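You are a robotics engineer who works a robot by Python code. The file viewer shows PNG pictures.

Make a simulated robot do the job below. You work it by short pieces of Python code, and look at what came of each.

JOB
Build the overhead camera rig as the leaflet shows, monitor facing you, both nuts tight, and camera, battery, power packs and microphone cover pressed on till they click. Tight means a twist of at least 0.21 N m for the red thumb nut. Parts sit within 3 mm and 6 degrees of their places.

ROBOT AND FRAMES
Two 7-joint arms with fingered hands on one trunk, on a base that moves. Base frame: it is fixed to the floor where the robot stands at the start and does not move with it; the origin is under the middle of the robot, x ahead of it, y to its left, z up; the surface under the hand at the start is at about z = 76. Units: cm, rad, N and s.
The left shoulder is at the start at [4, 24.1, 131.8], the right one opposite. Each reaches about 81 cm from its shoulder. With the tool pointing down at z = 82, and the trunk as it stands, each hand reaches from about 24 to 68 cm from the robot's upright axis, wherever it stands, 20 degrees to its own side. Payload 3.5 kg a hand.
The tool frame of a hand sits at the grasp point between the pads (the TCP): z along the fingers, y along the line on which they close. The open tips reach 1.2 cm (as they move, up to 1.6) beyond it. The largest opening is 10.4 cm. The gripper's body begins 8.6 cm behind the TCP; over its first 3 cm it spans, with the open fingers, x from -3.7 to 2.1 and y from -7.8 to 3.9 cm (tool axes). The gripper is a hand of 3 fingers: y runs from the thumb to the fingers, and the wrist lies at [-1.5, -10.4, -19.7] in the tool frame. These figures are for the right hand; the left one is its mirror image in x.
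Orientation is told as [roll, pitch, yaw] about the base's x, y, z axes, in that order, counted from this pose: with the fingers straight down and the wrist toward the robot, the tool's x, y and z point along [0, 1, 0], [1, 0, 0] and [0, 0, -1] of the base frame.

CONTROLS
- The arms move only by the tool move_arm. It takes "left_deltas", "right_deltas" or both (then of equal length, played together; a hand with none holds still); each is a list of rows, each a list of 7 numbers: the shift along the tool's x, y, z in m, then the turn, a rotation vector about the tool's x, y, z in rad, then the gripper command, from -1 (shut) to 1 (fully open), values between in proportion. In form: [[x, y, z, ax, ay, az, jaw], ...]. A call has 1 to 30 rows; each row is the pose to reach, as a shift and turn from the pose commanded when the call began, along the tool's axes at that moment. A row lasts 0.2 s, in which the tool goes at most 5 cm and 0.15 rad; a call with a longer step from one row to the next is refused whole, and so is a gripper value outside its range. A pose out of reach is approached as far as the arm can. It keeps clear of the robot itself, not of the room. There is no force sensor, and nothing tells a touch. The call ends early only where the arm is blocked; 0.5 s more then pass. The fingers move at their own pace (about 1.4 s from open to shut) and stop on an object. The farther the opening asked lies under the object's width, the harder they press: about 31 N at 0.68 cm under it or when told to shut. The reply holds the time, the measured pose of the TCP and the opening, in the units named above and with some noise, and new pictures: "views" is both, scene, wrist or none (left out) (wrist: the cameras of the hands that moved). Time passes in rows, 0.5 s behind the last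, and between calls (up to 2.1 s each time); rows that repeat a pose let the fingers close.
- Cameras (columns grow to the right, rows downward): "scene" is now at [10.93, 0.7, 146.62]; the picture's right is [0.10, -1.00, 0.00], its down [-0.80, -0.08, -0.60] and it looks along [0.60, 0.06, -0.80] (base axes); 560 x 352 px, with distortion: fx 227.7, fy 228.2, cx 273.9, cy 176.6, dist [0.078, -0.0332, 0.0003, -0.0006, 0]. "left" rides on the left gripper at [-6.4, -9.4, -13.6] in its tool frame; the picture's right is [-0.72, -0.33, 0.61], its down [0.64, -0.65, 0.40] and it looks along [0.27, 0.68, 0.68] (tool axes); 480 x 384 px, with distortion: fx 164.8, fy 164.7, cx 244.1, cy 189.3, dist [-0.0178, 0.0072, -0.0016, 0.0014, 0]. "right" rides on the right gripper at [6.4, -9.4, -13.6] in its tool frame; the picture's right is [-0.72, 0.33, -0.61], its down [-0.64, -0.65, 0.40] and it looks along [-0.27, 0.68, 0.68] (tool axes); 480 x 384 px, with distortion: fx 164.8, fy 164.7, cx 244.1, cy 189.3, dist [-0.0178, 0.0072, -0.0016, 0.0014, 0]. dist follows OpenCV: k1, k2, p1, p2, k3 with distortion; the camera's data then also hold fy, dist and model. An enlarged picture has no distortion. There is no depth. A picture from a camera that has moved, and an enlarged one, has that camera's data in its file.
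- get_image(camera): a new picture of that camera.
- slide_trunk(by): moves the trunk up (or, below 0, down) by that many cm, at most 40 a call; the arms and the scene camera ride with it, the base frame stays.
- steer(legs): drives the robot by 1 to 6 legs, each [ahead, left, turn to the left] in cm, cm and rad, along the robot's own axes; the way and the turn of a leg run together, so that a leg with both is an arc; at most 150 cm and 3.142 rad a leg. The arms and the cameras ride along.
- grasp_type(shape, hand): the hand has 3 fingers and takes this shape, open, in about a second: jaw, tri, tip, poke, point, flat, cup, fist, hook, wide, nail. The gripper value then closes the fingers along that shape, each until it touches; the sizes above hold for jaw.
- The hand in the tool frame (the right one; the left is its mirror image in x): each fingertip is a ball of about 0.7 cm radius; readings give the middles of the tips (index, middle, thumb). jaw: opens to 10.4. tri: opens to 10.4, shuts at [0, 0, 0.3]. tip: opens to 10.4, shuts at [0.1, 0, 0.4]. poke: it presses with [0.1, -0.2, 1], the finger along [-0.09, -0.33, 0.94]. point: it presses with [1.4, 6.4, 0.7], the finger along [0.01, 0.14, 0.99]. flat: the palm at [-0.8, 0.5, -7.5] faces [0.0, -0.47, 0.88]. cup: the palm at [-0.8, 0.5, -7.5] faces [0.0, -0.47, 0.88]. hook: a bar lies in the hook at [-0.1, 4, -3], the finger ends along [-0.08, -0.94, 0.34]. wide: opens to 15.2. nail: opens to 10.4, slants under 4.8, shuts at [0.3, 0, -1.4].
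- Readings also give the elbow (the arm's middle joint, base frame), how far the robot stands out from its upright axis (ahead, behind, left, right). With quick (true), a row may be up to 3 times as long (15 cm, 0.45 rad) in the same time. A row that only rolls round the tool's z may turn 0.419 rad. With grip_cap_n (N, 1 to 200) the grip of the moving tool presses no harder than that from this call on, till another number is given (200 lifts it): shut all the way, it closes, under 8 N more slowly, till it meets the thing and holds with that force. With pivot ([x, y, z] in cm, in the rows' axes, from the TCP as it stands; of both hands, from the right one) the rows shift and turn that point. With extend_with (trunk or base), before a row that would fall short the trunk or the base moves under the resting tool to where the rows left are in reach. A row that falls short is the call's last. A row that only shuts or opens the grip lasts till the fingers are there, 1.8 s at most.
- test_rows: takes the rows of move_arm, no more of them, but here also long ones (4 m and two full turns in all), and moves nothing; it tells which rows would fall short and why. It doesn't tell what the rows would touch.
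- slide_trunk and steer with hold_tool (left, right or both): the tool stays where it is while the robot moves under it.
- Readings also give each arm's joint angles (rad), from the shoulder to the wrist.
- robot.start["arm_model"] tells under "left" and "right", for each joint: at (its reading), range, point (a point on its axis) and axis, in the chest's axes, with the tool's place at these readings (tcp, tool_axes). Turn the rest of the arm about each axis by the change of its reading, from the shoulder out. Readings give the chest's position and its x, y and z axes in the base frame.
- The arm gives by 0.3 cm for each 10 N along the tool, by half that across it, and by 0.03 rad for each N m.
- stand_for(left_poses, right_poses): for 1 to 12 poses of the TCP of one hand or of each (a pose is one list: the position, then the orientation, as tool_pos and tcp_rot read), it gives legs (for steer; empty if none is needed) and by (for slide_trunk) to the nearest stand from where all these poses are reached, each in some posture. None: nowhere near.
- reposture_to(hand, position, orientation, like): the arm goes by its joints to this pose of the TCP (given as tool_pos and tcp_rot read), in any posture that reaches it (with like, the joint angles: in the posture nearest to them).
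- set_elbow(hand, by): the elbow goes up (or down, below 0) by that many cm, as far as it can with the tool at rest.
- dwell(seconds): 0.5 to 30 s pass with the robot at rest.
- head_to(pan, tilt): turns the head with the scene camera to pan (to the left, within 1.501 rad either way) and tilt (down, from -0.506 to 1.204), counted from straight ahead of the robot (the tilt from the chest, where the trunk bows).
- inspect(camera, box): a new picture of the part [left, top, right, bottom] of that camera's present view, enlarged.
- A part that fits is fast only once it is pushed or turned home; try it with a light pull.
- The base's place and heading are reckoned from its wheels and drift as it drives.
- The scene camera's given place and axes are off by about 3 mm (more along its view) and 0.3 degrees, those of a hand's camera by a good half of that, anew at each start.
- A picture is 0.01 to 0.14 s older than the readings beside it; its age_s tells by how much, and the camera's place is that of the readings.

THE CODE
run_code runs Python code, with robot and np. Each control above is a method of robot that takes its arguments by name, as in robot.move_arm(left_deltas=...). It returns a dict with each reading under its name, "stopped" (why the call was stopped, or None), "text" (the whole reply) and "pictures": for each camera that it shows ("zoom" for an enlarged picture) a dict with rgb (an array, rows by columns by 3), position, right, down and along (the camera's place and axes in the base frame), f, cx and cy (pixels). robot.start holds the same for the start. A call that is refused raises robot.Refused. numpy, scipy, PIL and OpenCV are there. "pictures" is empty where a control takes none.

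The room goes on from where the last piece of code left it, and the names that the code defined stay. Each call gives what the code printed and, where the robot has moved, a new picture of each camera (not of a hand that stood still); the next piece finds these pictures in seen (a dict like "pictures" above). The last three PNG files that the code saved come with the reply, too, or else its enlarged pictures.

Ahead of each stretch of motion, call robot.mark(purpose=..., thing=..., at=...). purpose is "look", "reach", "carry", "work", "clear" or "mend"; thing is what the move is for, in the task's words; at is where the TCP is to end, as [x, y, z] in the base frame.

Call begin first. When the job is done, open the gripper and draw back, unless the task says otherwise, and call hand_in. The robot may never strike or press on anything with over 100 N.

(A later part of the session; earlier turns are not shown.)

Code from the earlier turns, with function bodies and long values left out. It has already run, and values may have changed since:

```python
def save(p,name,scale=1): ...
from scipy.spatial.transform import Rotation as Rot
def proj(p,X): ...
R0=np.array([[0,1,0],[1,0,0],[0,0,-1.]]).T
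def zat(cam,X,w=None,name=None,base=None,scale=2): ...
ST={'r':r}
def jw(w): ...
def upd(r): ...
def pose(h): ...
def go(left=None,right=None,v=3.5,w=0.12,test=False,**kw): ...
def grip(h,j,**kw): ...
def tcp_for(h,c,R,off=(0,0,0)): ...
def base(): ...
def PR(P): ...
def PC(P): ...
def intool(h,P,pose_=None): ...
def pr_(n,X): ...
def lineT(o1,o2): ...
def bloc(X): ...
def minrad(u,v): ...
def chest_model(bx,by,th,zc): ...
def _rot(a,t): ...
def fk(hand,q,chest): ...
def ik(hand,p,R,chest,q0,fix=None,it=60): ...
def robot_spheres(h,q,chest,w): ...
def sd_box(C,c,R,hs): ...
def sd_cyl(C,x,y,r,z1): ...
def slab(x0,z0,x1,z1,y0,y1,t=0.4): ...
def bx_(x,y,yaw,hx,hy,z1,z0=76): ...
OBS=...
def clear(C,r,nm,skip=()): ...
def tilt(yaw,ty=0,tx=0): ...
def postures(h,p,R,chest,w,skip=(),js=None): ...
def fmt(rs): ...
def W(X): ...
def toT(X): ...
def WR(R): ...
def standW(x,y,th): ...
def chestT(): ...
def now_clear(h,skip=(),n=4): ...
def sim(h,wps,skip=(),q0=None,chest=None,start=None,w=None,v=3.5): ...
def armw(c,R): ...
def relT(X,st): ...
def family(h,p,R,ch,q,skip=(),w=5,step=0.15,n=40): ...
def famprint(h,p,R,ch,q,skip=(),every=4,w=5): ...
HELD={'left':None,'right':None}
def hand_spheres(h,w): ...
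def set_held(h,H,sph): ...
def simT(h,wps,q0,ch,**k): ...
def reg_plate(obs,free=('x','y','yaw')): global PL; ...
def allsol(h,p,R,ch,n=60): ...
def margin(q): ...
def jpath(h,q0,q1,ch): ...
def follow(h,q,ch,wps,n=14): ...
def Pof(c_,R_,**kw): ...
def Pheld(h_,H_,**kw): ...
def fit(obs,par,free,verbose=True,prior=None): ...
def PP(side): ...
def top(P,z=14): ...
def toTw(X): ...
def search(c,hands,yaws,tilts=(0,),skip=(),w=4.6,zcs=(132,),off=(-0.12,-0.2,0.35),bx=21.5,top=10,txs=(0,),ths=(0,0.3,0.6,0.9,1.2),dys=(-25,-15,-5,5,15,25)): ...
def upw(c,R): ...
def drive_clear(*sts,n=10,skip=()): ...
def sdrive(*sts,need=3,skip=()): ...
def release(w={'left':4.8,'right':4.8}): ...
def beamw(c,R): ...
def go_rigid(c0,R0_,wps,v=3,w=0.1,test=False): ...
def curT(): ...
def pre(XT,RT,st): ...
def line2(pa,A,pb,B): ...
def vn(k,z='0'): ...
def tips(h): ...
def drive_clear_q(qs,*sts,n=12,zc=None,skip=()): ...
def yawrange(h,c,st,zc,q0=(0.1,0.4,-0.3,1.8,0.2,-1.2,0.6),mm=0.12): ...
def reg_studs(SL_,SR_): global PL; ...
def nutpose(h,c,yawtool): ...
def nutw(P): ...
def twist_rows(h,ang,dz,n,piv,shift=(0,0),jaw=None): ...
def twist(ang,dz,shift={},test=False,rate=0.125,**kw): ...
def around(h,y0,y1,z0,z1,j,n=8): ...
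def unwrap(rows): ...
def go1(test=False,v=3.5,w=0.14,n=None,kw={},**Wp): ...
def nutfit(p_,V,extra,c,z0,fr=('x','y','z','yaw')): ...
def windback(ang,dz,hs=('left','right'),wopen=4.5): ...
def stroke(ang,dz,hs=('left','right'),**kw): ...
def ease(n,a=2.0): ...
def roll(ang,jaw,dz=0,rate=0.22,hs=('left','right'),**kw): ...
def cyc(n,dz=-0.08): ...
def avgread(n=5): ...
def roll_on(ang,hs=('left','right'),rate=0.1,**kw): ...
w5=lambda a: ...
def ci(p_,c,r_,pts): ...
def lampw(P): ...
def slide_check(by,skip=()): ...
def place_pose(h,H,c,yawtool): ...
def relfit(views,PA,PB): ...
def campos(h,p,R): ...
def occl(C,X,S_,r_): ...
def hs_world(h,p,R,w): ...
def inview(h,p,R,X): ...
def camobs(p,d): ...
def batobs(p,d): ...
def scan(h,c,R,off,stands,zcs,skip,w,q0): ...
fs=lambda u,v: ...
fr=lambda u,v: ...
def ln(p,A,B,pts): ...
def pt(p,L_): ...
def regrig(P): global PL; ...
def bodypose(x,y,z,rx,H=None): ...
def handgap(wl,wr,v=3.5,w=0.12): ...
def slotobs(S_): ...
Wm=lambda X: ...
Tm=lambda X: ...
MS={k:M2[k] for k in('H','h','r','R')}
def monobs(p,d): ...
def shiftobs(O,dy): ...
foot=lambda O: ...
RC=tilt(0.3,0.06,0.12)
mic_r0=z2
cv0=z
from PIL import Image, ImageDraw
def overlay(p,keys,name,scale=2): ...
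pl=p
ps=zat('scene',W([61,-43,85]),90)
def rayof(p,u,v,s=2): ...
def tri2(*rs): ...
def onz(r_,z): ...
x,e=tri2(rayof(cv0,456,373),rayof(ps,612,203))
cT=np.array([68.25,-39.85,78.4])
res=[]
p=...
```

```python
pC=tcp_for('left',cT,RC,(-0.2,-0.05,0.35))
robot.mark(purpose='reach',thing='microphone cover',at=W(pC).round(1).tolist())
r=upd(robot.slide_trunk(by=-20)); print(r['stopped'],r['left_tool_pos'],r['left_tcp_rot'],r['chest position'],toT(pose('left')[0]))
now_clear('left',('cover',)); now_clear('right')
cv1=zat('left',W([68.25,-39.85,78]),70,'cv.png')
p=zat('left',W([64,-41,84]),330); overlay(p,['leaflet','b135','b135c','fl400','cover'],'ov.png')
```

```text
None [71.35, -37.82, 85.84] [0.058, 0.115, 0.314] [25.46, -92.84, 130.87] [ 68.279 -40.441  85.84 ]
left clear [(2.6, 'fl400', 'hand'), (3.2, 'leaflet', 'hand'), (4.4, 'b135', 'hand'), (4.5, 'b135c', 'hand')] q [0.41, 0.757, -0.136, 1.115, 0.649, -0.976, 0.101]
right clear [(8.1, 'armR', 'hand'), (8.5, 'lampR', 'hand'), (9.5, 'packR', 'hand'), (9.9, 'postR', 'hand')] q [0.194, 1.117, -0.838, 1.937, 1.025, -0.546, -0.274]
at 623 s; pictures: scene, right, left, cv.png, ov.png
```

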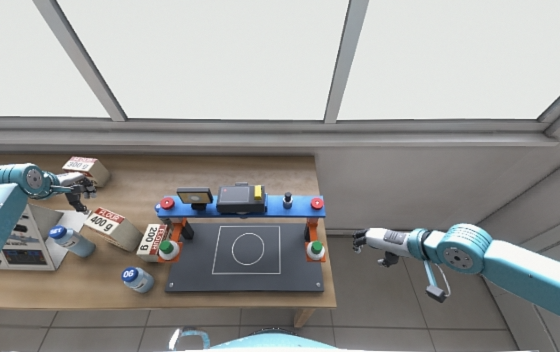

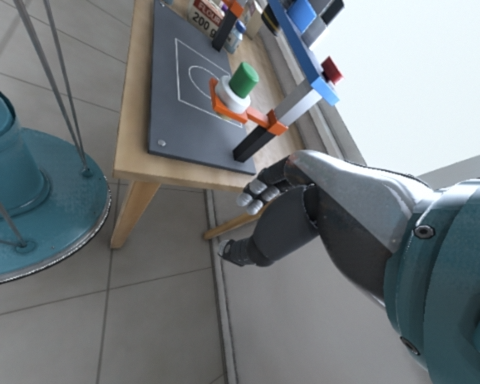

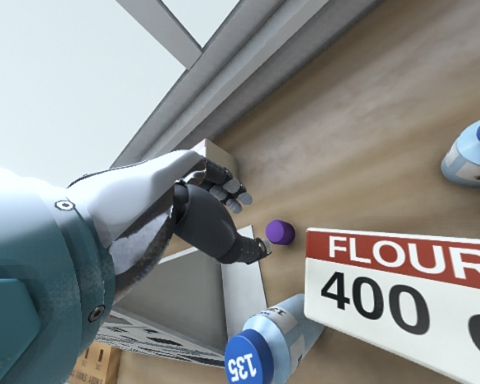

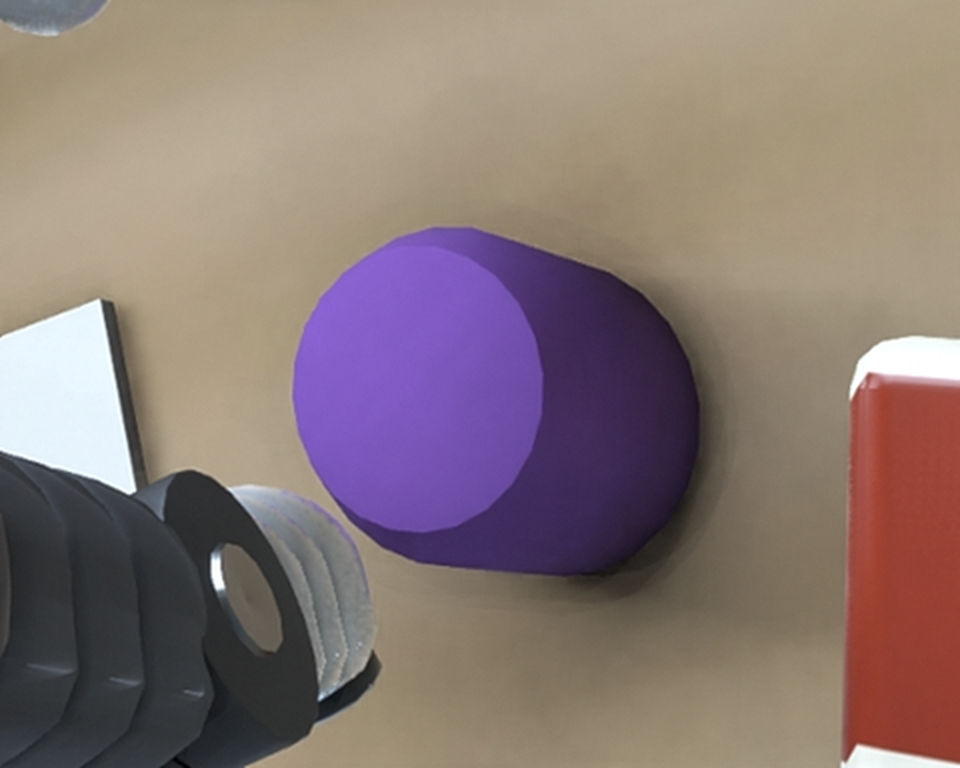

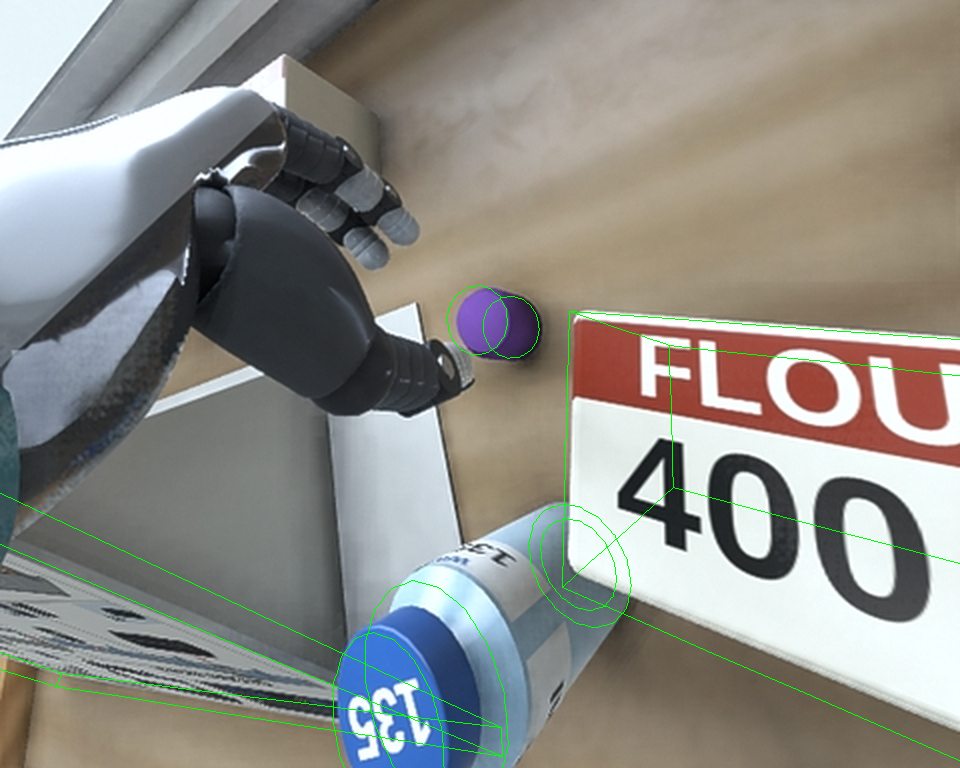

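```python
onz_r=lambda r_,z: r_[0]+r_[1]*(z-r_[0][2])/r_[1][2]
def onz(p,u,v,z): return onz_r(rayof(p,u,v,1),z)
ob1=ci(cv1,'[0,0,H]','r',[(293,395),(300,345),(335,290),(385,252),(420,245),(470,257),(515,297),(543,380),(530,450),(490,505),(420,532),(360,515),(315,465)])+ci(cv1,'[0,0,0.15]','R',[(615,273),(660,310),(690,365),(699,420),(685,490),(650,545),(605,573)])+ci(cv1,'[0,0,H-c]','R',[(440,227),(470,227),(420,563),(380,545)])
ob0=ci(cv0,'[0,0,H]','r',[(399,372),(415,332),(452,316),(490,332),(513,380),(500,415),(462,431),(420,412)])+ci(cv0,'[0,0,0.15]','R',[(515,326),(545,352),(555,390),(540,428),(510,444)])
c0=W(cT); P0=dict(x=c0[0],y=c0[1],z=76.0,yaw=0,H=3.5,r=1.4,R=1.6,c=0.25)
Pa=fit(ob1+ob0,P0,['x','y','z','H','r','R','c'])
Pb=fit(ob1,P0,['x','y','H','r','R','c'])
print(toT(PC(Pa)),toT(PC(Pb)))
```

```text
x=71.245(0.014) y=-37.200(0.025) z=76.242(0.086) H=3.232(0.073) r=1.394(0.007) R=1.717(0.018) c=0.842(0.123) | rms 0.032 max 0.13@26
x=71.269(0.019) y=-37.066(0.038) H=3.237(0.081) r=1.396(0.01) R=1.745(0.031) c=0.899(0.154) | rms 0.011 max 0.04@2
[ 68.176 -39.82   76.242] [ 68.201 -39.687  76.   ]
at 623 s; pictures: none, as the robot has not moved
```

```python
CVP=dict(Pa); cB=np.array([71.25,-37.17,77.85])
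RCw=WR(RC); pg=tcp_for('left',cB,RCw,(-0.2,-0.05,0.35))
wps=[(pg+[0,0,4],RCw,jw(5.0)),(pg,RCw,jw(5.0))]
sim('left',wps,skip=('cover',))
robot.mark(purpose='reach',thing='microphone cover',at=pg.round(1).tolist())
r=go(left=wps,v=1.3)
print(r['left_fingertips']); now_clear('left',('cover',))
cv2=zat('left',cB,90,'cv.png')
```

```text
sim left end q [ 0.54  0.63 -0.19  0.7   0.68 -0.71 -0.11] [(2.3, 'b135c', 'hand', [68.0, -40.0, 78.0]), (2.3, 'fl400', 'cam', [68.0, -40.0, 78.0]), (2.5, 'fl400', 'hand', [68.0, -40.0, 79.0]), (2.5, 'leaflet', 'hand', [68.0, -40.0, 82.0])]
left at [71.32, -37.38, 78.04] [0.06, 0.125, 0.312] w 4.92 err [-0.08 -0.03 -0.14]
[[-0.52, 3.29, 0.42], [1.09, 3.2, 0.48], [0.0, -3.31, 0.34]]
left clear [(2.3, 'fl400', 'cam'), (2.4, 'b135c', 'hand'), (2.9, 'leaflet', 'hand'), (3.2, 'b135', 'hand')] q [0.539, 0.63, -0.185, 0.695, 0.679, -0.717, -0.106]
at 625 s; pictures: scene, left, cv.png
```

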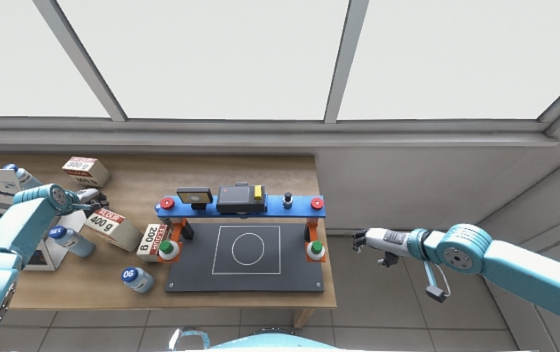

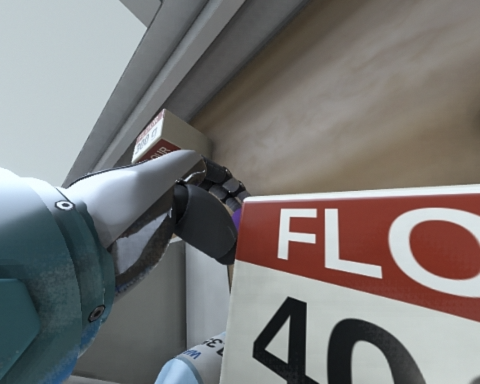

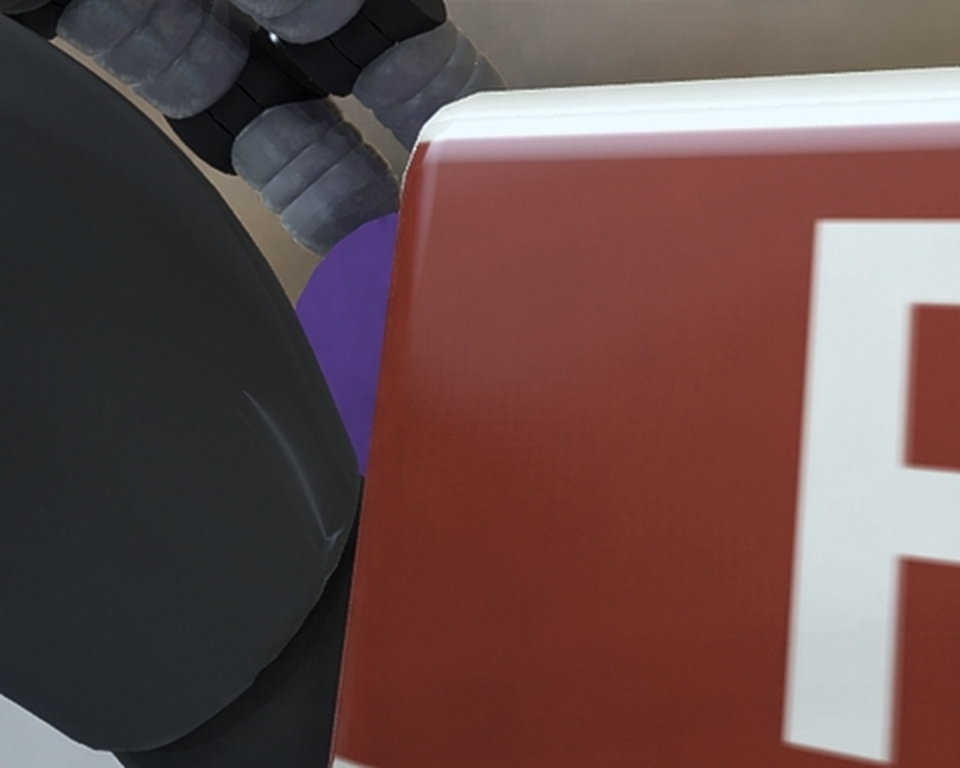

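```python
Pc=fit(ci(cv2,'[0,0,H]','r',[(297,305),(312,275),(335,242),(365,220),(395,211)]),Pa,['x','y'])
p_,R_=pose('left'); print('in tool',R_.T@(np.array([Pc['x'],Pc['y'],77.75])-p_))
d=np.hypot(Pc['x']-71.25,Pc['y']+37.17); print(d)
if d<0.45:
    r=grip('left',-1,grip_cap_n=14)
    cv3=zat('left',cB,90,'cv.png')
```

```text
x=71.228(0.021) y=-37.296(0.043) | rms 0.006 max 0.01@1
in tool [ 0.091 -0.025  0.301]
0.12759089889478328
left grip 2.71 [71.32, -37.39, 78.05] [0.06, 0.125, 0.312] [[-0.58, 1.92, 0.42], [1.11, 2.06, 0.35], [-0.02, -2.11, 0.28]]
at 627 s; pictures: scene, left, cv.png
```

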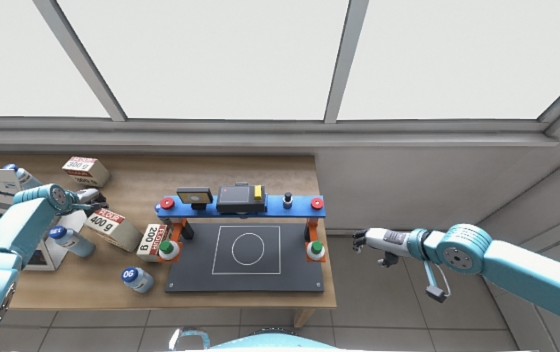

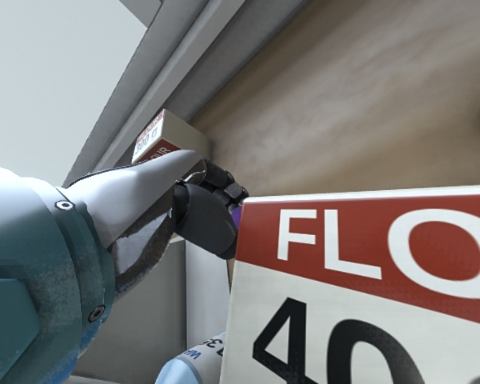

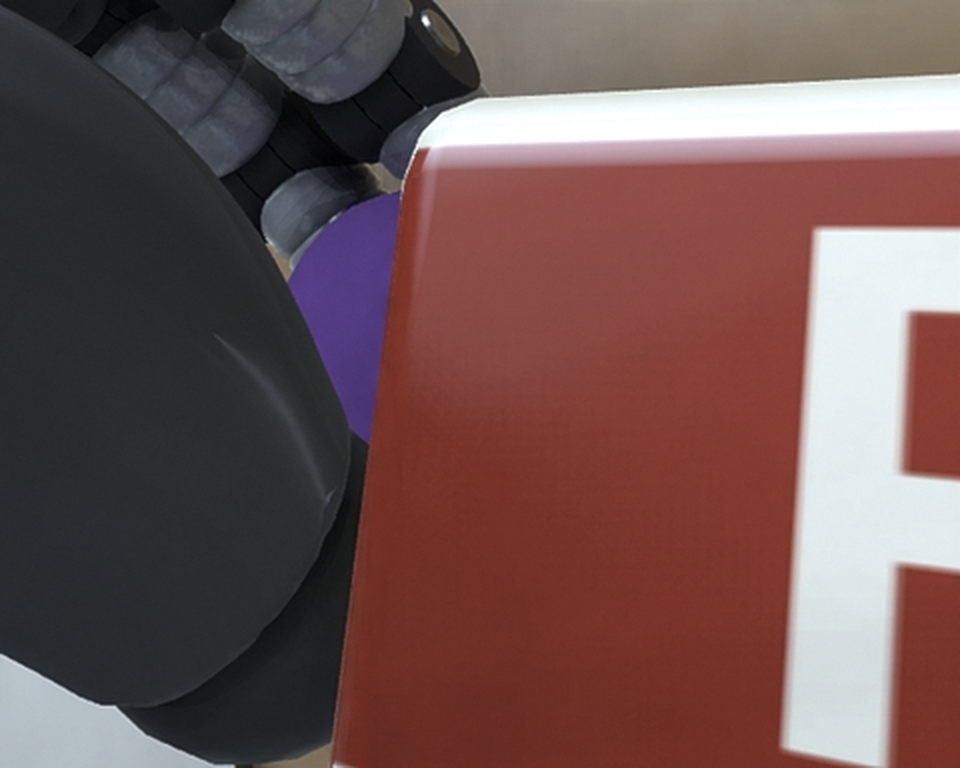

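```python
p_,R_=pose('left'); HELD['left']=np.array([[0.2,0,0.5,1.7],[0.2,0,1.0,1.7]])
robot.mark(purpose='carry',thing='microphone cover',at=[65.1,-96.2,102.0])
r=go(left=[(p_+[0,0,2],R_,-1),(p_+[0,0,10],R_,-1)],v=2.0)
cv4=zat('left',pose('left')[0]+[0,0,-0.5],70,'cv.png')
slide_check(20,skip=('cover',))
```

```text
left at [71.47, -37.54, 88.2] [0.062, 0.125, 0.312] w 2.61 err [ 0.15 -0.15  0.15]
left [(np.float64(-1.1), (5.5, 'leaflet', 'hand')), (np.float64(-0.6), (5.5, 'leaflet', 'hand')), (np.float64(-0.2), (5.5, 'leaflet', 'hand')), (np.float64(0.2), (5.5, 'leaflet', 'hand')), (np.float64(0.6), (5.5, 'leaflet', 'hand'))]
right [(np.float64(-1.7), (12.7, 'postR', 'hand')), (np.float64(-1.3), (12.7, 'postR', 'hand')), (np.float64(-0.9), (12.7, 'postR', 'hand')), (np.float64(-0.5), (12.7, 'postR', 'hand')), (np.float64(-0.1), (12.7, 'postR', 'hand'))]
at 629 s; pictures: scene, left, cv.png
```

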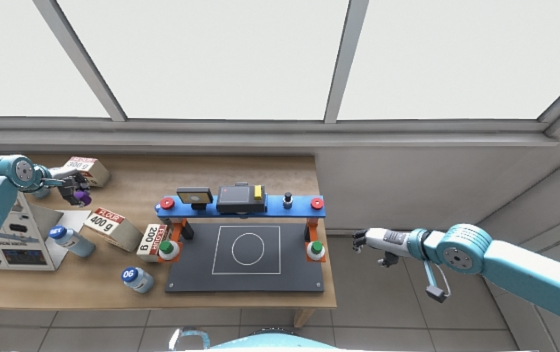

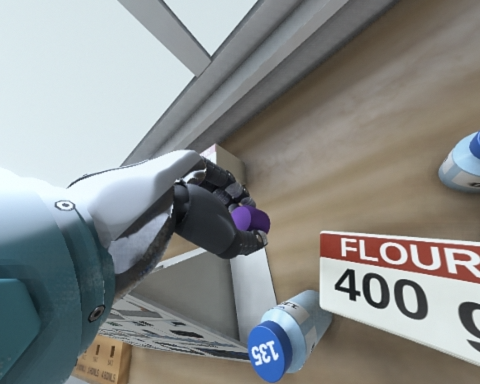

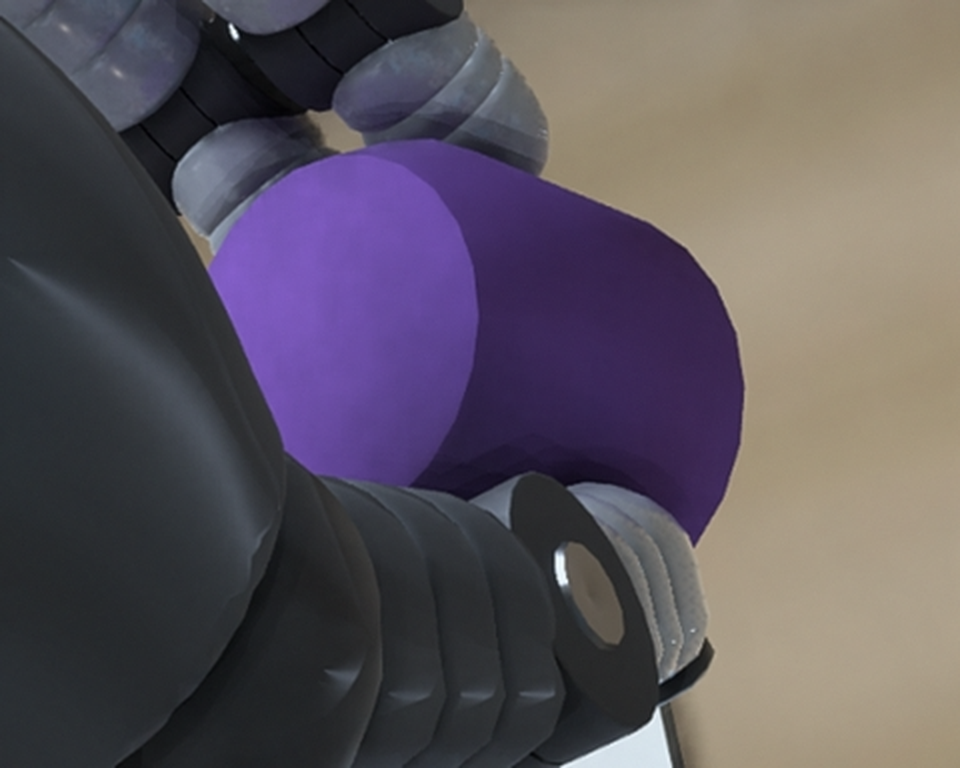

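```python
pose4=pose('left')
cv4s=zat('scene',pose4[0]+[0,0,-0.5],40,'cvs.png')
print(ST['r']['left_fingertips'])
```

```text
[[-0.77, 1.98, 0.32], [1.11, 2.06, 0.35], [-0.02, -2.11, 0.28]]
at 629 s; pictures: cvs.png
```

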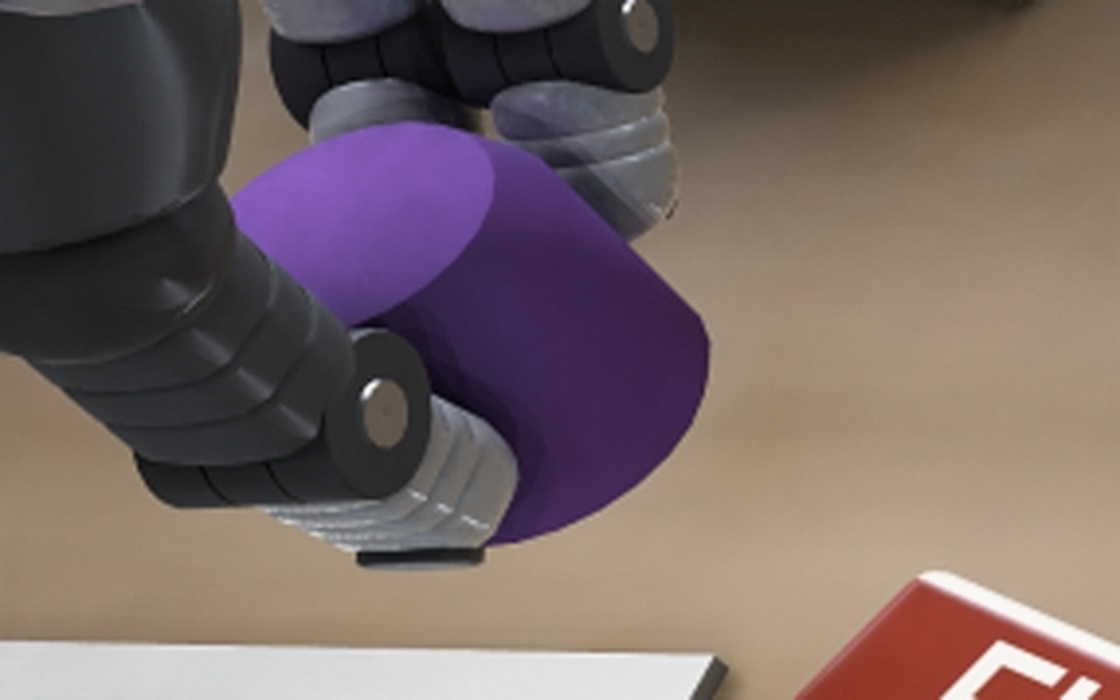

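```python
ob4=ci(cv4,'[0,0,H]','r',[(212,262),(250,205),(300,168),(355,153),(410,170),(455,220),(478,310),(466,395),(440,450),(412,484)])+ci(cv4,'[0,0,b]','R',[(655,225),(690,253),(720,295),(738,340),(745,390),(738,450),(720,505),(697,543)])+ln(cv4,'[0,0,0]','[0,0,1]',[])+ci(cv4,'[0,0,H-c]','R',[(400,142),(440,140),(470,148)])
ob4s=ci(cv4s,'[0,0,H]','r',[(233,202),(280,163),(340,135),(410,122),(465,132),(494,175),(480,225),(440,275),(390,308),(350,323)])+ci(cv4s,'[0,0,b]','R',[(703,322),(711,355),(702,400),(670,453),(620,495),(560,528),(500,545)])+ci(cv4s,'[0,0,H-c]','R',[(520,147),(545,163)])
ob1=ci(cv1,'[0,0,H]','r',[(293,395),(300,345),(335,290),(385,252),(420,245),(470,257),(515,297),(543,380),(530,450),(490,505),(420,532),(360,515),(315,465)])+ci(cv1,'[0,0,b]','R',[(615,273),(660,310),(690,365),(699,420),(685,490),(650,545),(605,573)])+ci(cv1,'[0,0,H-c]','R',[(440,227),(470,227),(420,563),(380,545)])
P1=dict(Pa,b=0.05,z=76.1)
P1=fit(ob1,P1,['x','y','H','r','R','c'])
Ph=dict(P1,x=71.3,y=-37.4,z=86.2,rx=0,ry=0)
A=fit(ob4,Ph,['x','y','z','rx','ry']); intool('left',A,pose4)
B=fit(ob4s,Ph,['x','y','z','rx','ry']); intool('left',B,pose4)
C=fit(ob4+ob4s,Ph,['x','y','z','rx','ry','H','r','R','c']); intool('left',C,pose4)
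```

```text
x=71.269(0.019) y=-37.066(0.038) H=3.137(0.081) r=1.396(0.01) R=1.745(0.031) c=0.899(0.154) | rms 0.011 max 0.04@2
x=71.403(0.043) y=-37.457(0.046) z=86.472(0.095) rx=0.004(0.008) ry=0.048(0.009) | rms 0.007 max 0.02@18
left in tool: origin [-0.01  0.18  1.72] rot vs upright [-0.017 -0.09  -0.308]
x=70.215(0.17) y=-38.350(0.235) z=88.311(0.251) rx=-0.008(0.008) ry=0.072(0.01) | rms 0.020 max 0.07@17
left in tool: origin [-0.39 -1.45  0.05] rot vs upright [-0.029 -0.066 -0.308]
x=70.668(0.03) y=-38.066(0.05) z=88.392(0.056) rx=0.162(0.021) ry=0.008(0.013) H=3.085(0.062) r=1.210(0.02) R=1.881(0.046) c=1.620(0.11) | rms 0.094 max 0.28@31
left in tool: origin [-0.25 -0.94 -0.09] rot vs upright [ 0.141 -0.13  -0.306]
at 629 s; pictures: none, as the robot has not moved
```

```python
A['ry']=0.055; HC=intool('left',A,pose4); CVS={k:A[k] for k in('H','r','R','c','b')}
obm=ci(mic_r0,'[0,0,H]','rt',[(515,285),(530,276),(555,287),(572,315),(570,338),(555,340),(530,325),(516,302)])+ci(mic_r0,'[0,0,0.05]','R',[(328,470),(335,500),(360,528),(395,546),(420,545)])+ci(mic_r0,'[0,0,h]','r',[(431,375),(436,402),(458,425),(485,434)])
M0=dict(x=65.1,y=-96.2,z=95.55,yaw=0,rt=0.66,**MS)
M1=fit(obm,M0,['x','y','z','rt'])
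M1=fit(obm,M0,['x','y','rt','H','h'])
ph,Rh=place_pose('left',HC,[65.1,-96.2,100.5+1.3],-0.35); print(ph,Rot.from_matrix(Rh@R0.T).as_euler('xyz'))
```

```text
left in tool: origin [-0.01  0.18  1.72] rot vs upright [-0.017 -0.083 -0.308]
x=64.855(0.072) y=-96.457(0.096) z=95.746(0.072) rt=0.658(0.016) | rms 0.025 max 0.06@12
x=65.013(0.019) y=-96.245(0.022) rt=0.664(0.016) H=4.977(0.02) h=2.705(0.026) | rms 0.025 max 0.06@12
[ 65.031 -96.243 103.53 ] [ 0.041  0.074 -0.348]
at 629 s; pictures: none, as the robot has not moved
```

```python
robot.mark(purpose='carry',thing='microphone cover',at=[65.05,-96.25,100.0])
r=upd(robot.slide_trunk(by=20)); print(r['stopped'],r['left_tool_pos'],r['left_width'],r['right_tool_pos'],r['chest position'])
ph,Rh=place_pose('left',HC,[65.05,-96.22,100.5+1.2],-0.35)
p_,R_=pose('left')
Rm=place_pose('left',HC,[0,0,0],0.0)[1]
wps=[(p_+[-1,-8,0.8],R_,-1),(np.array([67.5,-70,109.3]),Rm,-1),(np.array([65.3,-92,108.3]),Rh,-1),(ph+[0,0,3],Rh,-1)]
q=sim('left',wps+[(ph,Rh,-1)],skip=('cover','mic'),w=2.7)
t=go(left=wps,test=True)
```

```text
None [71.39, -37.38, 108.11] 2.65 [56.96, -118.14, 103.78] [23.36, -92.74, 150.7]
sim left end q [ 0.36 -0.05 -0.84  1.41 -0.07 -1.21  0.51] [(2.6, 'walls', 'hand', [62.0, -99.0, 103.0]), (4.0, 'battery', 'hand', [62.0, -92.0, 109.0]), (4.2, 'monitor', 'hand', [64.0, -79.0, 109.0]), (4.5, 'camera', 'hand', [62.0, -99.0, 103.0])]
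20 rows: every row is in reach
left fingertips at the last pose, as now bent (base frame): [[66.5, -97.6, 105.6], [67.2, -96.0, 105.7], [62.9, -95.7, 106.1]]
at 632 s; pictures: scene, right, left
```

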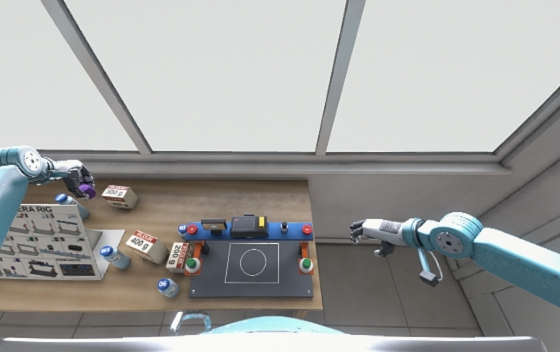

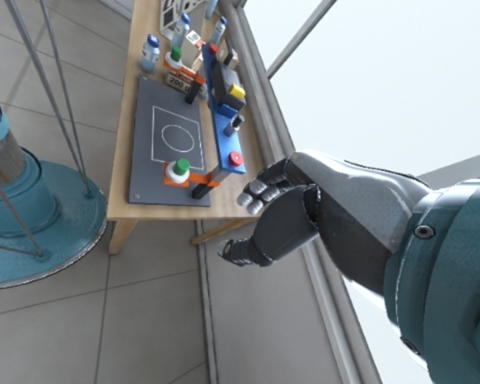

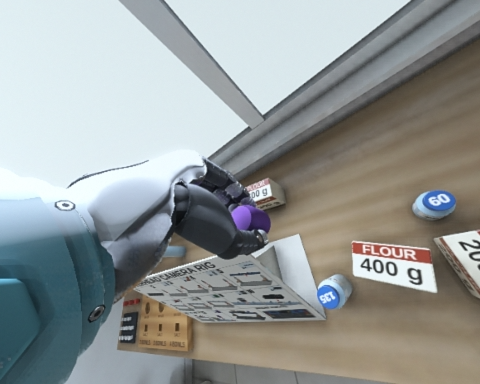

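```python
r=go(left=wps+[(ph+[0,0,0.2],Rh,-1)],v=3.2)
pose5=pose('left'); print(r['left_fingertips'])
X=np.array([65.05,-96.22,100.3])
l5=zat('left',X,80,'l.png'); r5=zat('right',X,80,'r.png')
```

```text
left at [64.95, -96.32, 103.39] [0.047, 0.074, -0.348] w 2.69 err [-0.03 -0.06 -0.24]
[[-0.77, 1.98, 0.32], [1.2, 2.0, 0.34], [-0.01, -2.05, 0.32]]
at 637 s; pictures: scene, left, l.png, r.png
```

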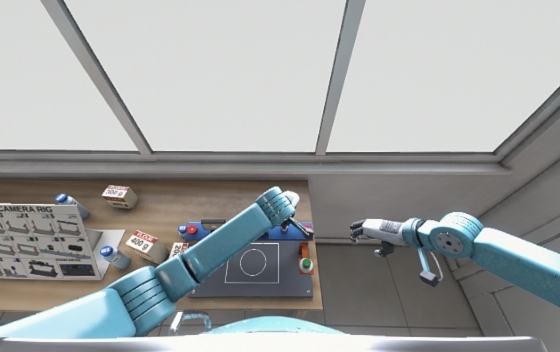

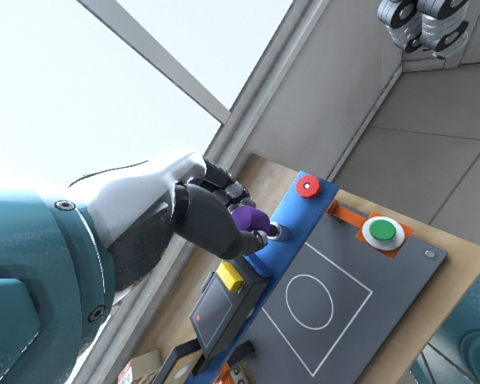

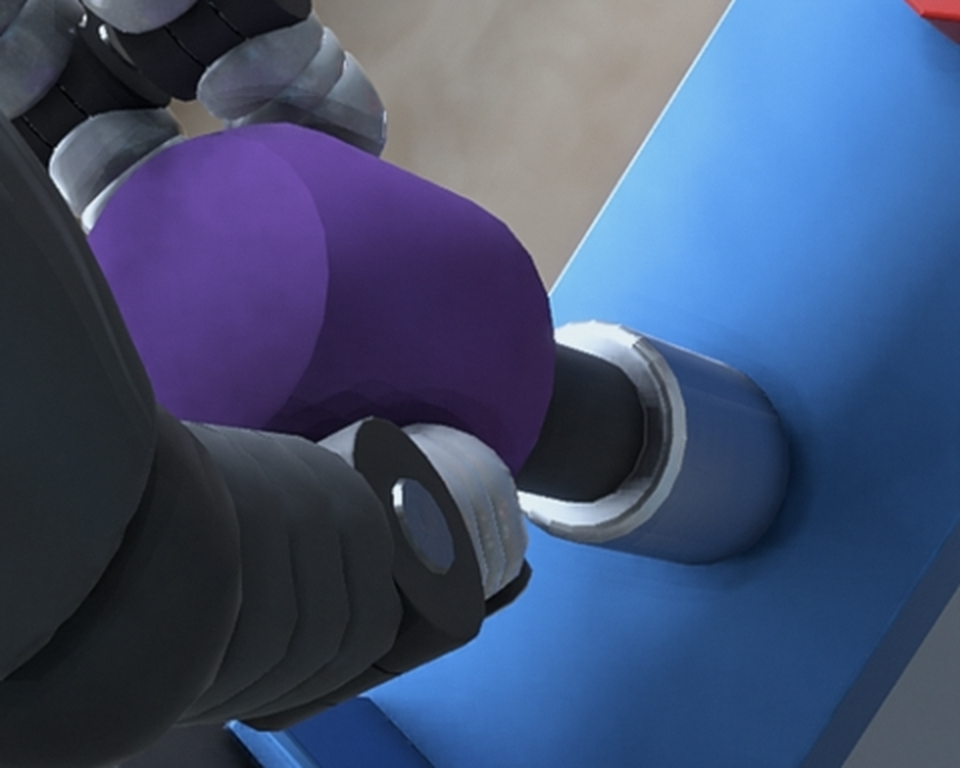

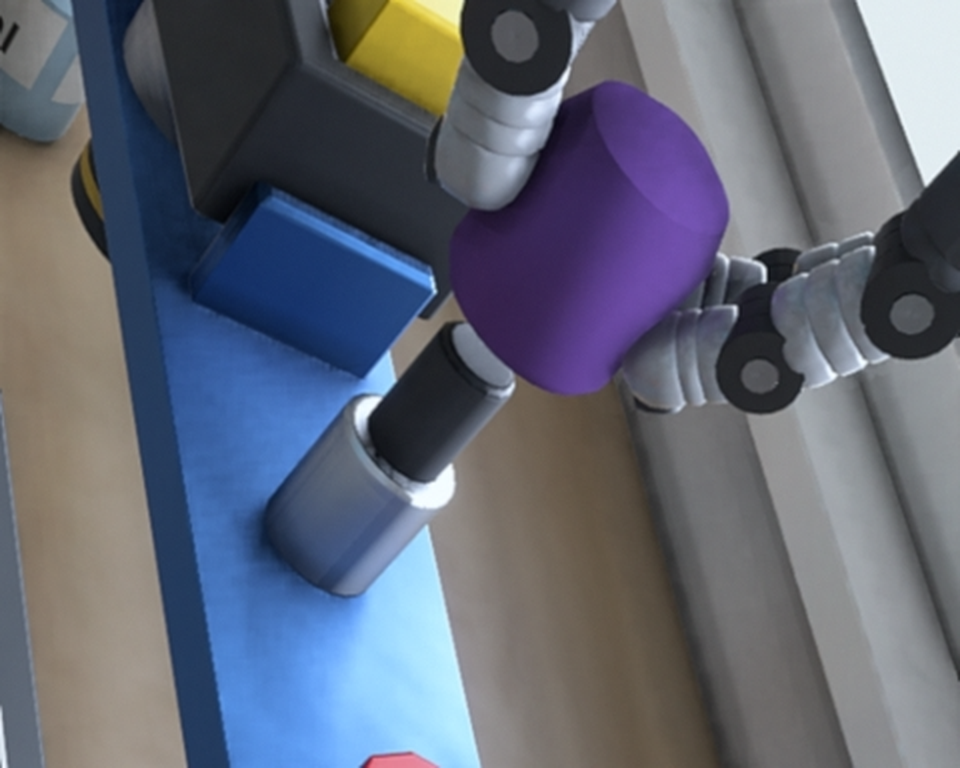

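```python
import cv2 as _cv
from scipy.spatial import ConvexHull
from scipy.optimize import least_squares
def purple_edge(p,excl):
    im=_cv.resize(p['rgb'],None,fx=2,fy=2,interpolation=_cv.INTER_CUBIC).astype(float); R_,G_,B_=im[...,0],im[...,1],im[...,2]
    s=_cv.GaussianBlur((np.minimum(R_,B_)-G_)/(B_+15),(0,0),1.0)
    m=(s>0.09).astype(np.uint8); n,lab,st,_=_cv.connectedComponentsWithStats(m); k=1+np.argmax(st[1:,4]); m=(lab==k).astype(np.uint8)
    c=max(_cv.findContours(m,_cv.RETR_EXTERNAL,_cv.CHAIN_APPROX_NONE)[0],key=len)[::8,0].astype(float)
    keep=np.ones(len(c),bool)
    for l,t,r_,b in excl: keep&=~((c[:,0]>=l)&(c[:,0]<=r_)&(c[:,1]>=t)&(c[:,1]<=b))
    return c[keep]
def sil(p,P):
    t=np.linspace(0,2*np.pi,90,endpoint=False); cs=np.c_[np.cos(t),np.sin(t),0*t]
    pts=np.r_[cs*P['r']+[0,0,P['H']],cs*P['R']+[0,0,P['H']-P['c']],cs*P['Rb']+[0,0,0.0]]
    return np.array(proj(p,PC(P)+pts@PR(P).T))*2
def sil_res(p,P,c):
    e=ConvexHull(sil(p,P)).equations; return (c@e[:,:2].T+e[:,2]).max(1)/2*((PC(P)-p['position'])@p['along'])/p['f']
def circ_res(p,P,z,rad,c):
    t=np.linspace(0,2*np.pi,120,endpoint=False); pts=np.array(proj(p,PC(P)+(np.c_[np.cos(t)*rad,np.sin(t)*rad,0*t+z])@PR(P).T))*2
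    e=ConvexHull(pts).equations; return (np.array(c,float)@e[:,:2].T+e[:,2]).max(1)/2*((PC(P)-p['position'])@p['along'])/p['f']
def draw(p,P,c,name,extra=()):
    im=Image.fromarray(p['rgb']).resize((960,768),Image.LANCZOS); d=ImageDraw.Draw(im); s=sil(p,P); h=s[ConvexHull(s).vertices]
    d.line([tuple(x) for x in np.r_[h,h[:1]]],fill=(0,255,0)); d.line([tuple(x) for x in s[:90]],fill=(0,255,0))
    for x in list(c)+list(extra): d.ellipse([x[0]-1.5,x[1]-1.5,x[0]+1.5,x[1]+1.5],fill=(255,255,0))
    im.save(name)
er=purple_edge(r5,[(400,100,566,222),(612,248,760,380)]); el=purple_edge(l5,[(0,225,170,430),(150,395,520,520),(80,130,200,235)])
tr=[(594,105),(600,135),(625,178),(660,212)]; tl=[(262,140),(300,175),(322,220),(329,275),(320,335),(298,385),(272,420)]
Pp=dict(Pheld('left',HC),**CVS,Rb=1.74)
print({k:round(float(v),3) for k,v in Pp.items()})
def jfit(views,P0,free,offs=True):
    def unpack(v):
        P=dict(P0); P.update(zip(free,v)); Ps=[P]
        for i in range(1,len(views)):
            p=views[i][0]; o=v[len(free)+2*(i-1):len(free)+2*i]; d=np.array(p['right'])*o[0]+np.array(p['down'])*o[1]
            Ps.append(dict(P,x=P['x']+d[0],y=P['y']+d[1],z=P['z']+d[2]))
        return Ps
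    def res(v):
        out=[]
        for (p,c,t),P in zip(views,unpack(v)): out+=[sil_res(p,P,c)]+([circ_res(p,P,P['H'],P['r'],t)*1.5] if len(t) else [])
        return np.concatenate(out)
    s=least_squares(res,[P0[k] for k in free]+[0]*(2*len(views)-2),loss='soft_l1',f_scale=0.02); Ps=unpack(s.x)
    print({k:round(float(Ps[0][k]),3) for k in free},s.x[len(free):].round(2),'rms',np.sqrt((s.fun**2).mean()).round(3)); return Ps
Ps=jfit([(l5,el,tl),(r5,er,tr)],Pp,['x','y','rx','ry','H','r','R','c','Rb'])
draw(l5,Ps[0],el,'l.png',tl); draw(r5,Ps[1],er,'r.png',tr)
```

```text
{'x': 65.022, 'y': -96.268, 'z': 101.661, 'yaw': -0.658, 'rx': 0.006, 'ry': -0.002, 'H': 3.137, 'r': 1.396, 'R': 1.745, 'c': 0.899, 'b': 0.05, 'Rb': 1.74}
{'x': 65.062, 'y': -96.217, 'rx': 0.032, 'ry': -0.046, 'H': 3.325, 'r': 1.362, 'R': 1.677, 'c': 0.864, 'Rb': 1.659} [ 0.03 -0.18] rms 0.023
at 637 s; pictures: l.png, r.png
```

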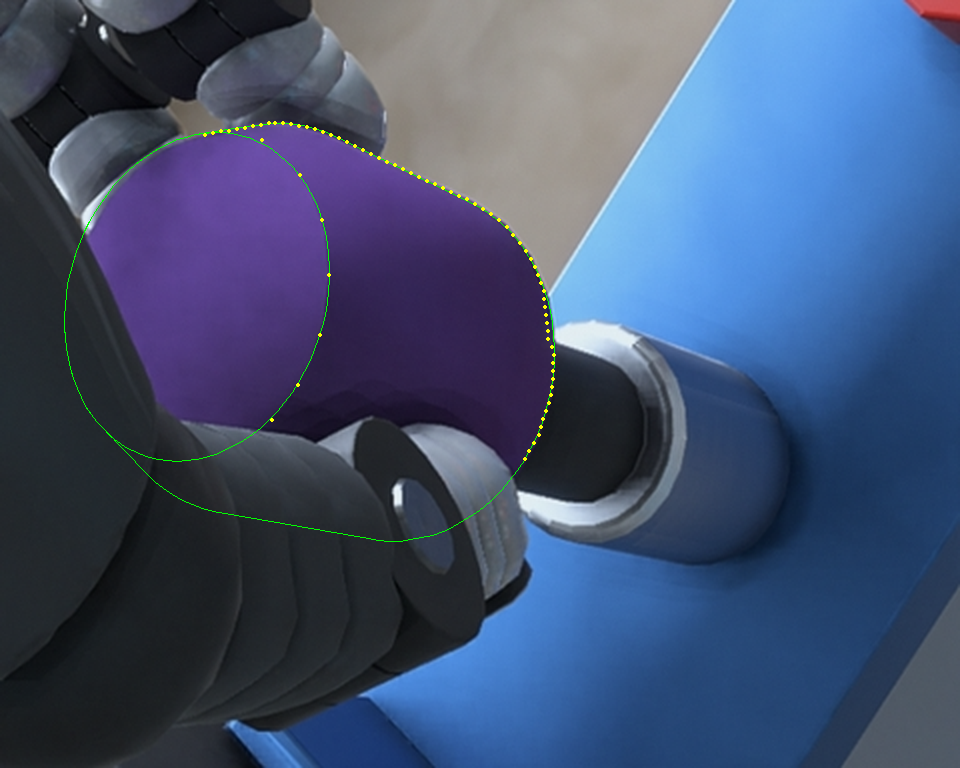

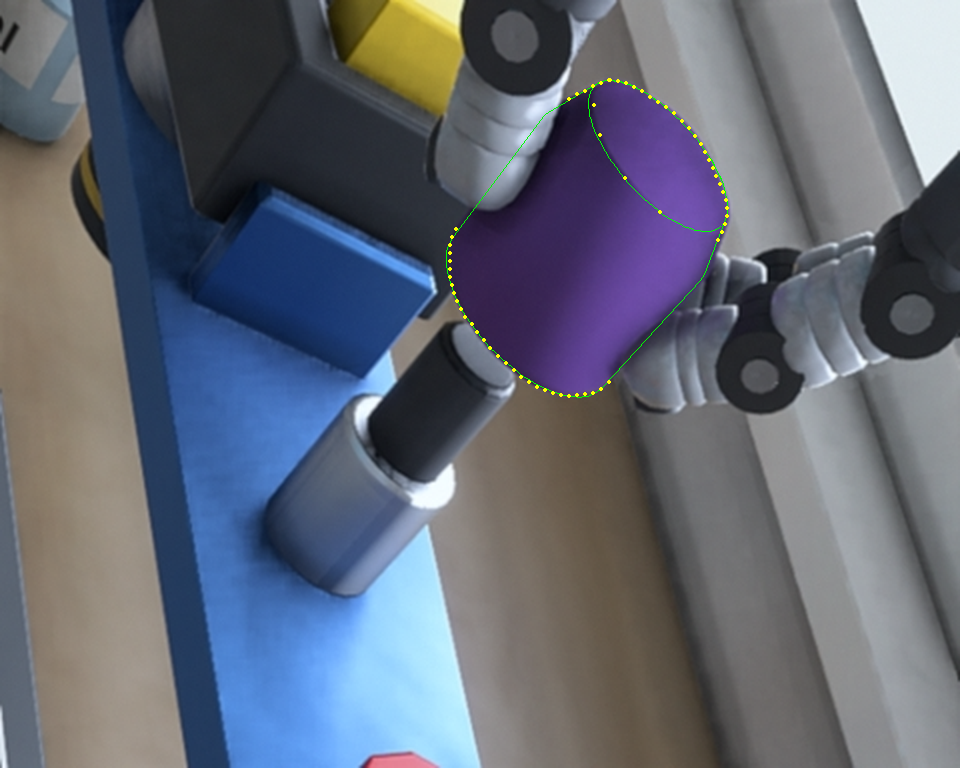

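```python
mr=ci(r5,'[0,0,H]','rt',[(453,330),(458,350),(480,377),(503,388),(512,378)])+ci(r5,'[0,0,h]','r',[(369,425),(375,452),(397,473),(425,483)])+ci(r5,'[0,0,0.05]','R',[(265,520),(272,548),(297,576),(335,595),(360,593)])
ml=ci(l5,'[0,0,h]','r',[(625,372),(640,405),(643,440),(630,478),(595,501)])+ci(l5,'[0,0,0.05]','R',[(750,378),(778,415),(789,455),(783,505),(755,545),(715,563)])+ci(l5,'[0,0,h-0.13]','R',[(640,335),(672,370),(686,420),(680,470),(655,515),(605,541)])
Mr=fit(mr,M1,['x','z','rx','ry']); Mr=fit(mr,M1,['x','z']); Ml=fit(ml,M1,['x','y','rx','ry']); Ml=fit(ml,M1,['x','y'])
print(l5['position'],r5['position'])
def rel3(pairs):
    A=np.zeros((3,3)); b=np.zeros(3); rows=[]
    for cam,a,b_ in pairs:
        d=(a+b_)/2-cam['position']; d/=np.linalg.norm(d)
        # rays through both points
        M=np.eye(3)-np.outer(d,d); A+=M; b+=M@(b_-a); rows.append((M,b_-a))
    x=np.linalg.solve(A,b); print('offset',x.round(2),[float(np.linalg.norm(M@(x-o)).round(2)) for M,o in rows]); return x
for free in (['x','y','rx','ry','H','r','R','c','Rb'],['x','y','H','r','R','c','Rb']):
    Ps=jfit([(l5,el,tl),(r5,er,tr)],dict(Pp,rx=0,ry=0),free)
    rel3([(l5,top(Ml,Ml['H']),PC(Ps[0])),(r5,top(Mr,Mr['H']),PC(Ps[1]))])
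Pr_=jfit([(r5,er,tr)],Pp,['x','z','rx','ry','H','r','R','c','Rb'])
```

```text
x=64.696(0.033) z=95.850(0.031) rx=0.010(0.011) ry=0.011(0.009) | rms 0.021 max 0.05@4
x=64.754(0.017) z=95.826(0.013) | rms 0.023 max 0.06@13
x=64.934(0.019) y=-96.132(0.021) rx=-0.004(0.009) ry=0.001(0.008) | rms 0.012 max 0.03@3
x=64.936(0.01) y=-96.123(0.011) | rms 0.012 max 0.03@3
[  54.58 -100.16  117.32] [  46.11 -121.48  117.38]
{'x': 65.062, 'y': -96.217, 'rx': 0.033, 'ry': -0.046, 'H': 3.325, 'r': 1.362, 'R': 1.677, 'c': 0.862, 'Rb': 1.659} [ 0.03 -0.18] rms 0.023
offset [ 0.12 -0.09  1.12] [0.01, 0.01]
{'x': 64.965, 'y': -96.263, 'H': 3.316, 'r': 1.442, 'R': 1.711, 'c': 0.963, 'Rb': 1.613} [ 0.02 -0.12] rms 0.036
offset [ 0.07 -0.12  1.06] [0.01, 0.01]
{'x': 64.879, 'z': 101.835, 'rx': 0.04, 'ry': -0.032, 'H': 3.353, 'r': 1.337, 'R': 2.121, 'c': 1.777, 'Rb': 1.584} [] rms 0.02
at 637 s; pictures: none, as the robot has not moved
```

```python
Ps=jfit([(l5,el,tl),(r5,er,tr)],dict(Pp,rx=0,ry=0),['x','y','rx','ry','H','r','R','c','Rb']); CS={k:Ps[0][k] for k in('H','r','R','c','Rb')}
p_,R_=pose5; cb=PC(Ps[0]); dR=Rot.from_rotvec([-0.03,0.04,0]).as_matrix()
cb2=cb+[-0.11,0.09,-0.85]; pn=cb2+dR@(p_-cb); Rn=dR@R_
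print(pn-p_)
r=go(left=[(pn,Rn,-1)],v=0.4)
pose6=pose('left'); l6=zat('left',X,80); r6=zat('right',X,80)
er6=purple_edge(r6,[(360,100,545,250),(585,270,760,410)]); el6=purple_edge(l6,[(0,200,190,430),(150,385,560,520),(60,110,230,245)])
save(l6,'l.png',2); save(r6,'r.png',2)
```

```text
{'x': 65.062, 'y': -96.217, 'rx': 0.033, 'ry': -0.046, 'H': 3.325, 'r': 1.362, 'R': 1.677, 'c': 0.862, 'Rb': 1.659} [ 0.03 -0.18] rms 0.023
[-0.041  0.142 -0.845]
left at [64.88, -96.2, 102.69] [0.008, 0.099, -0.35] w 2.69 err [-0.03 -0.02  0.14]
at 638 s; pictures: scene, left, l.png, r.png
```

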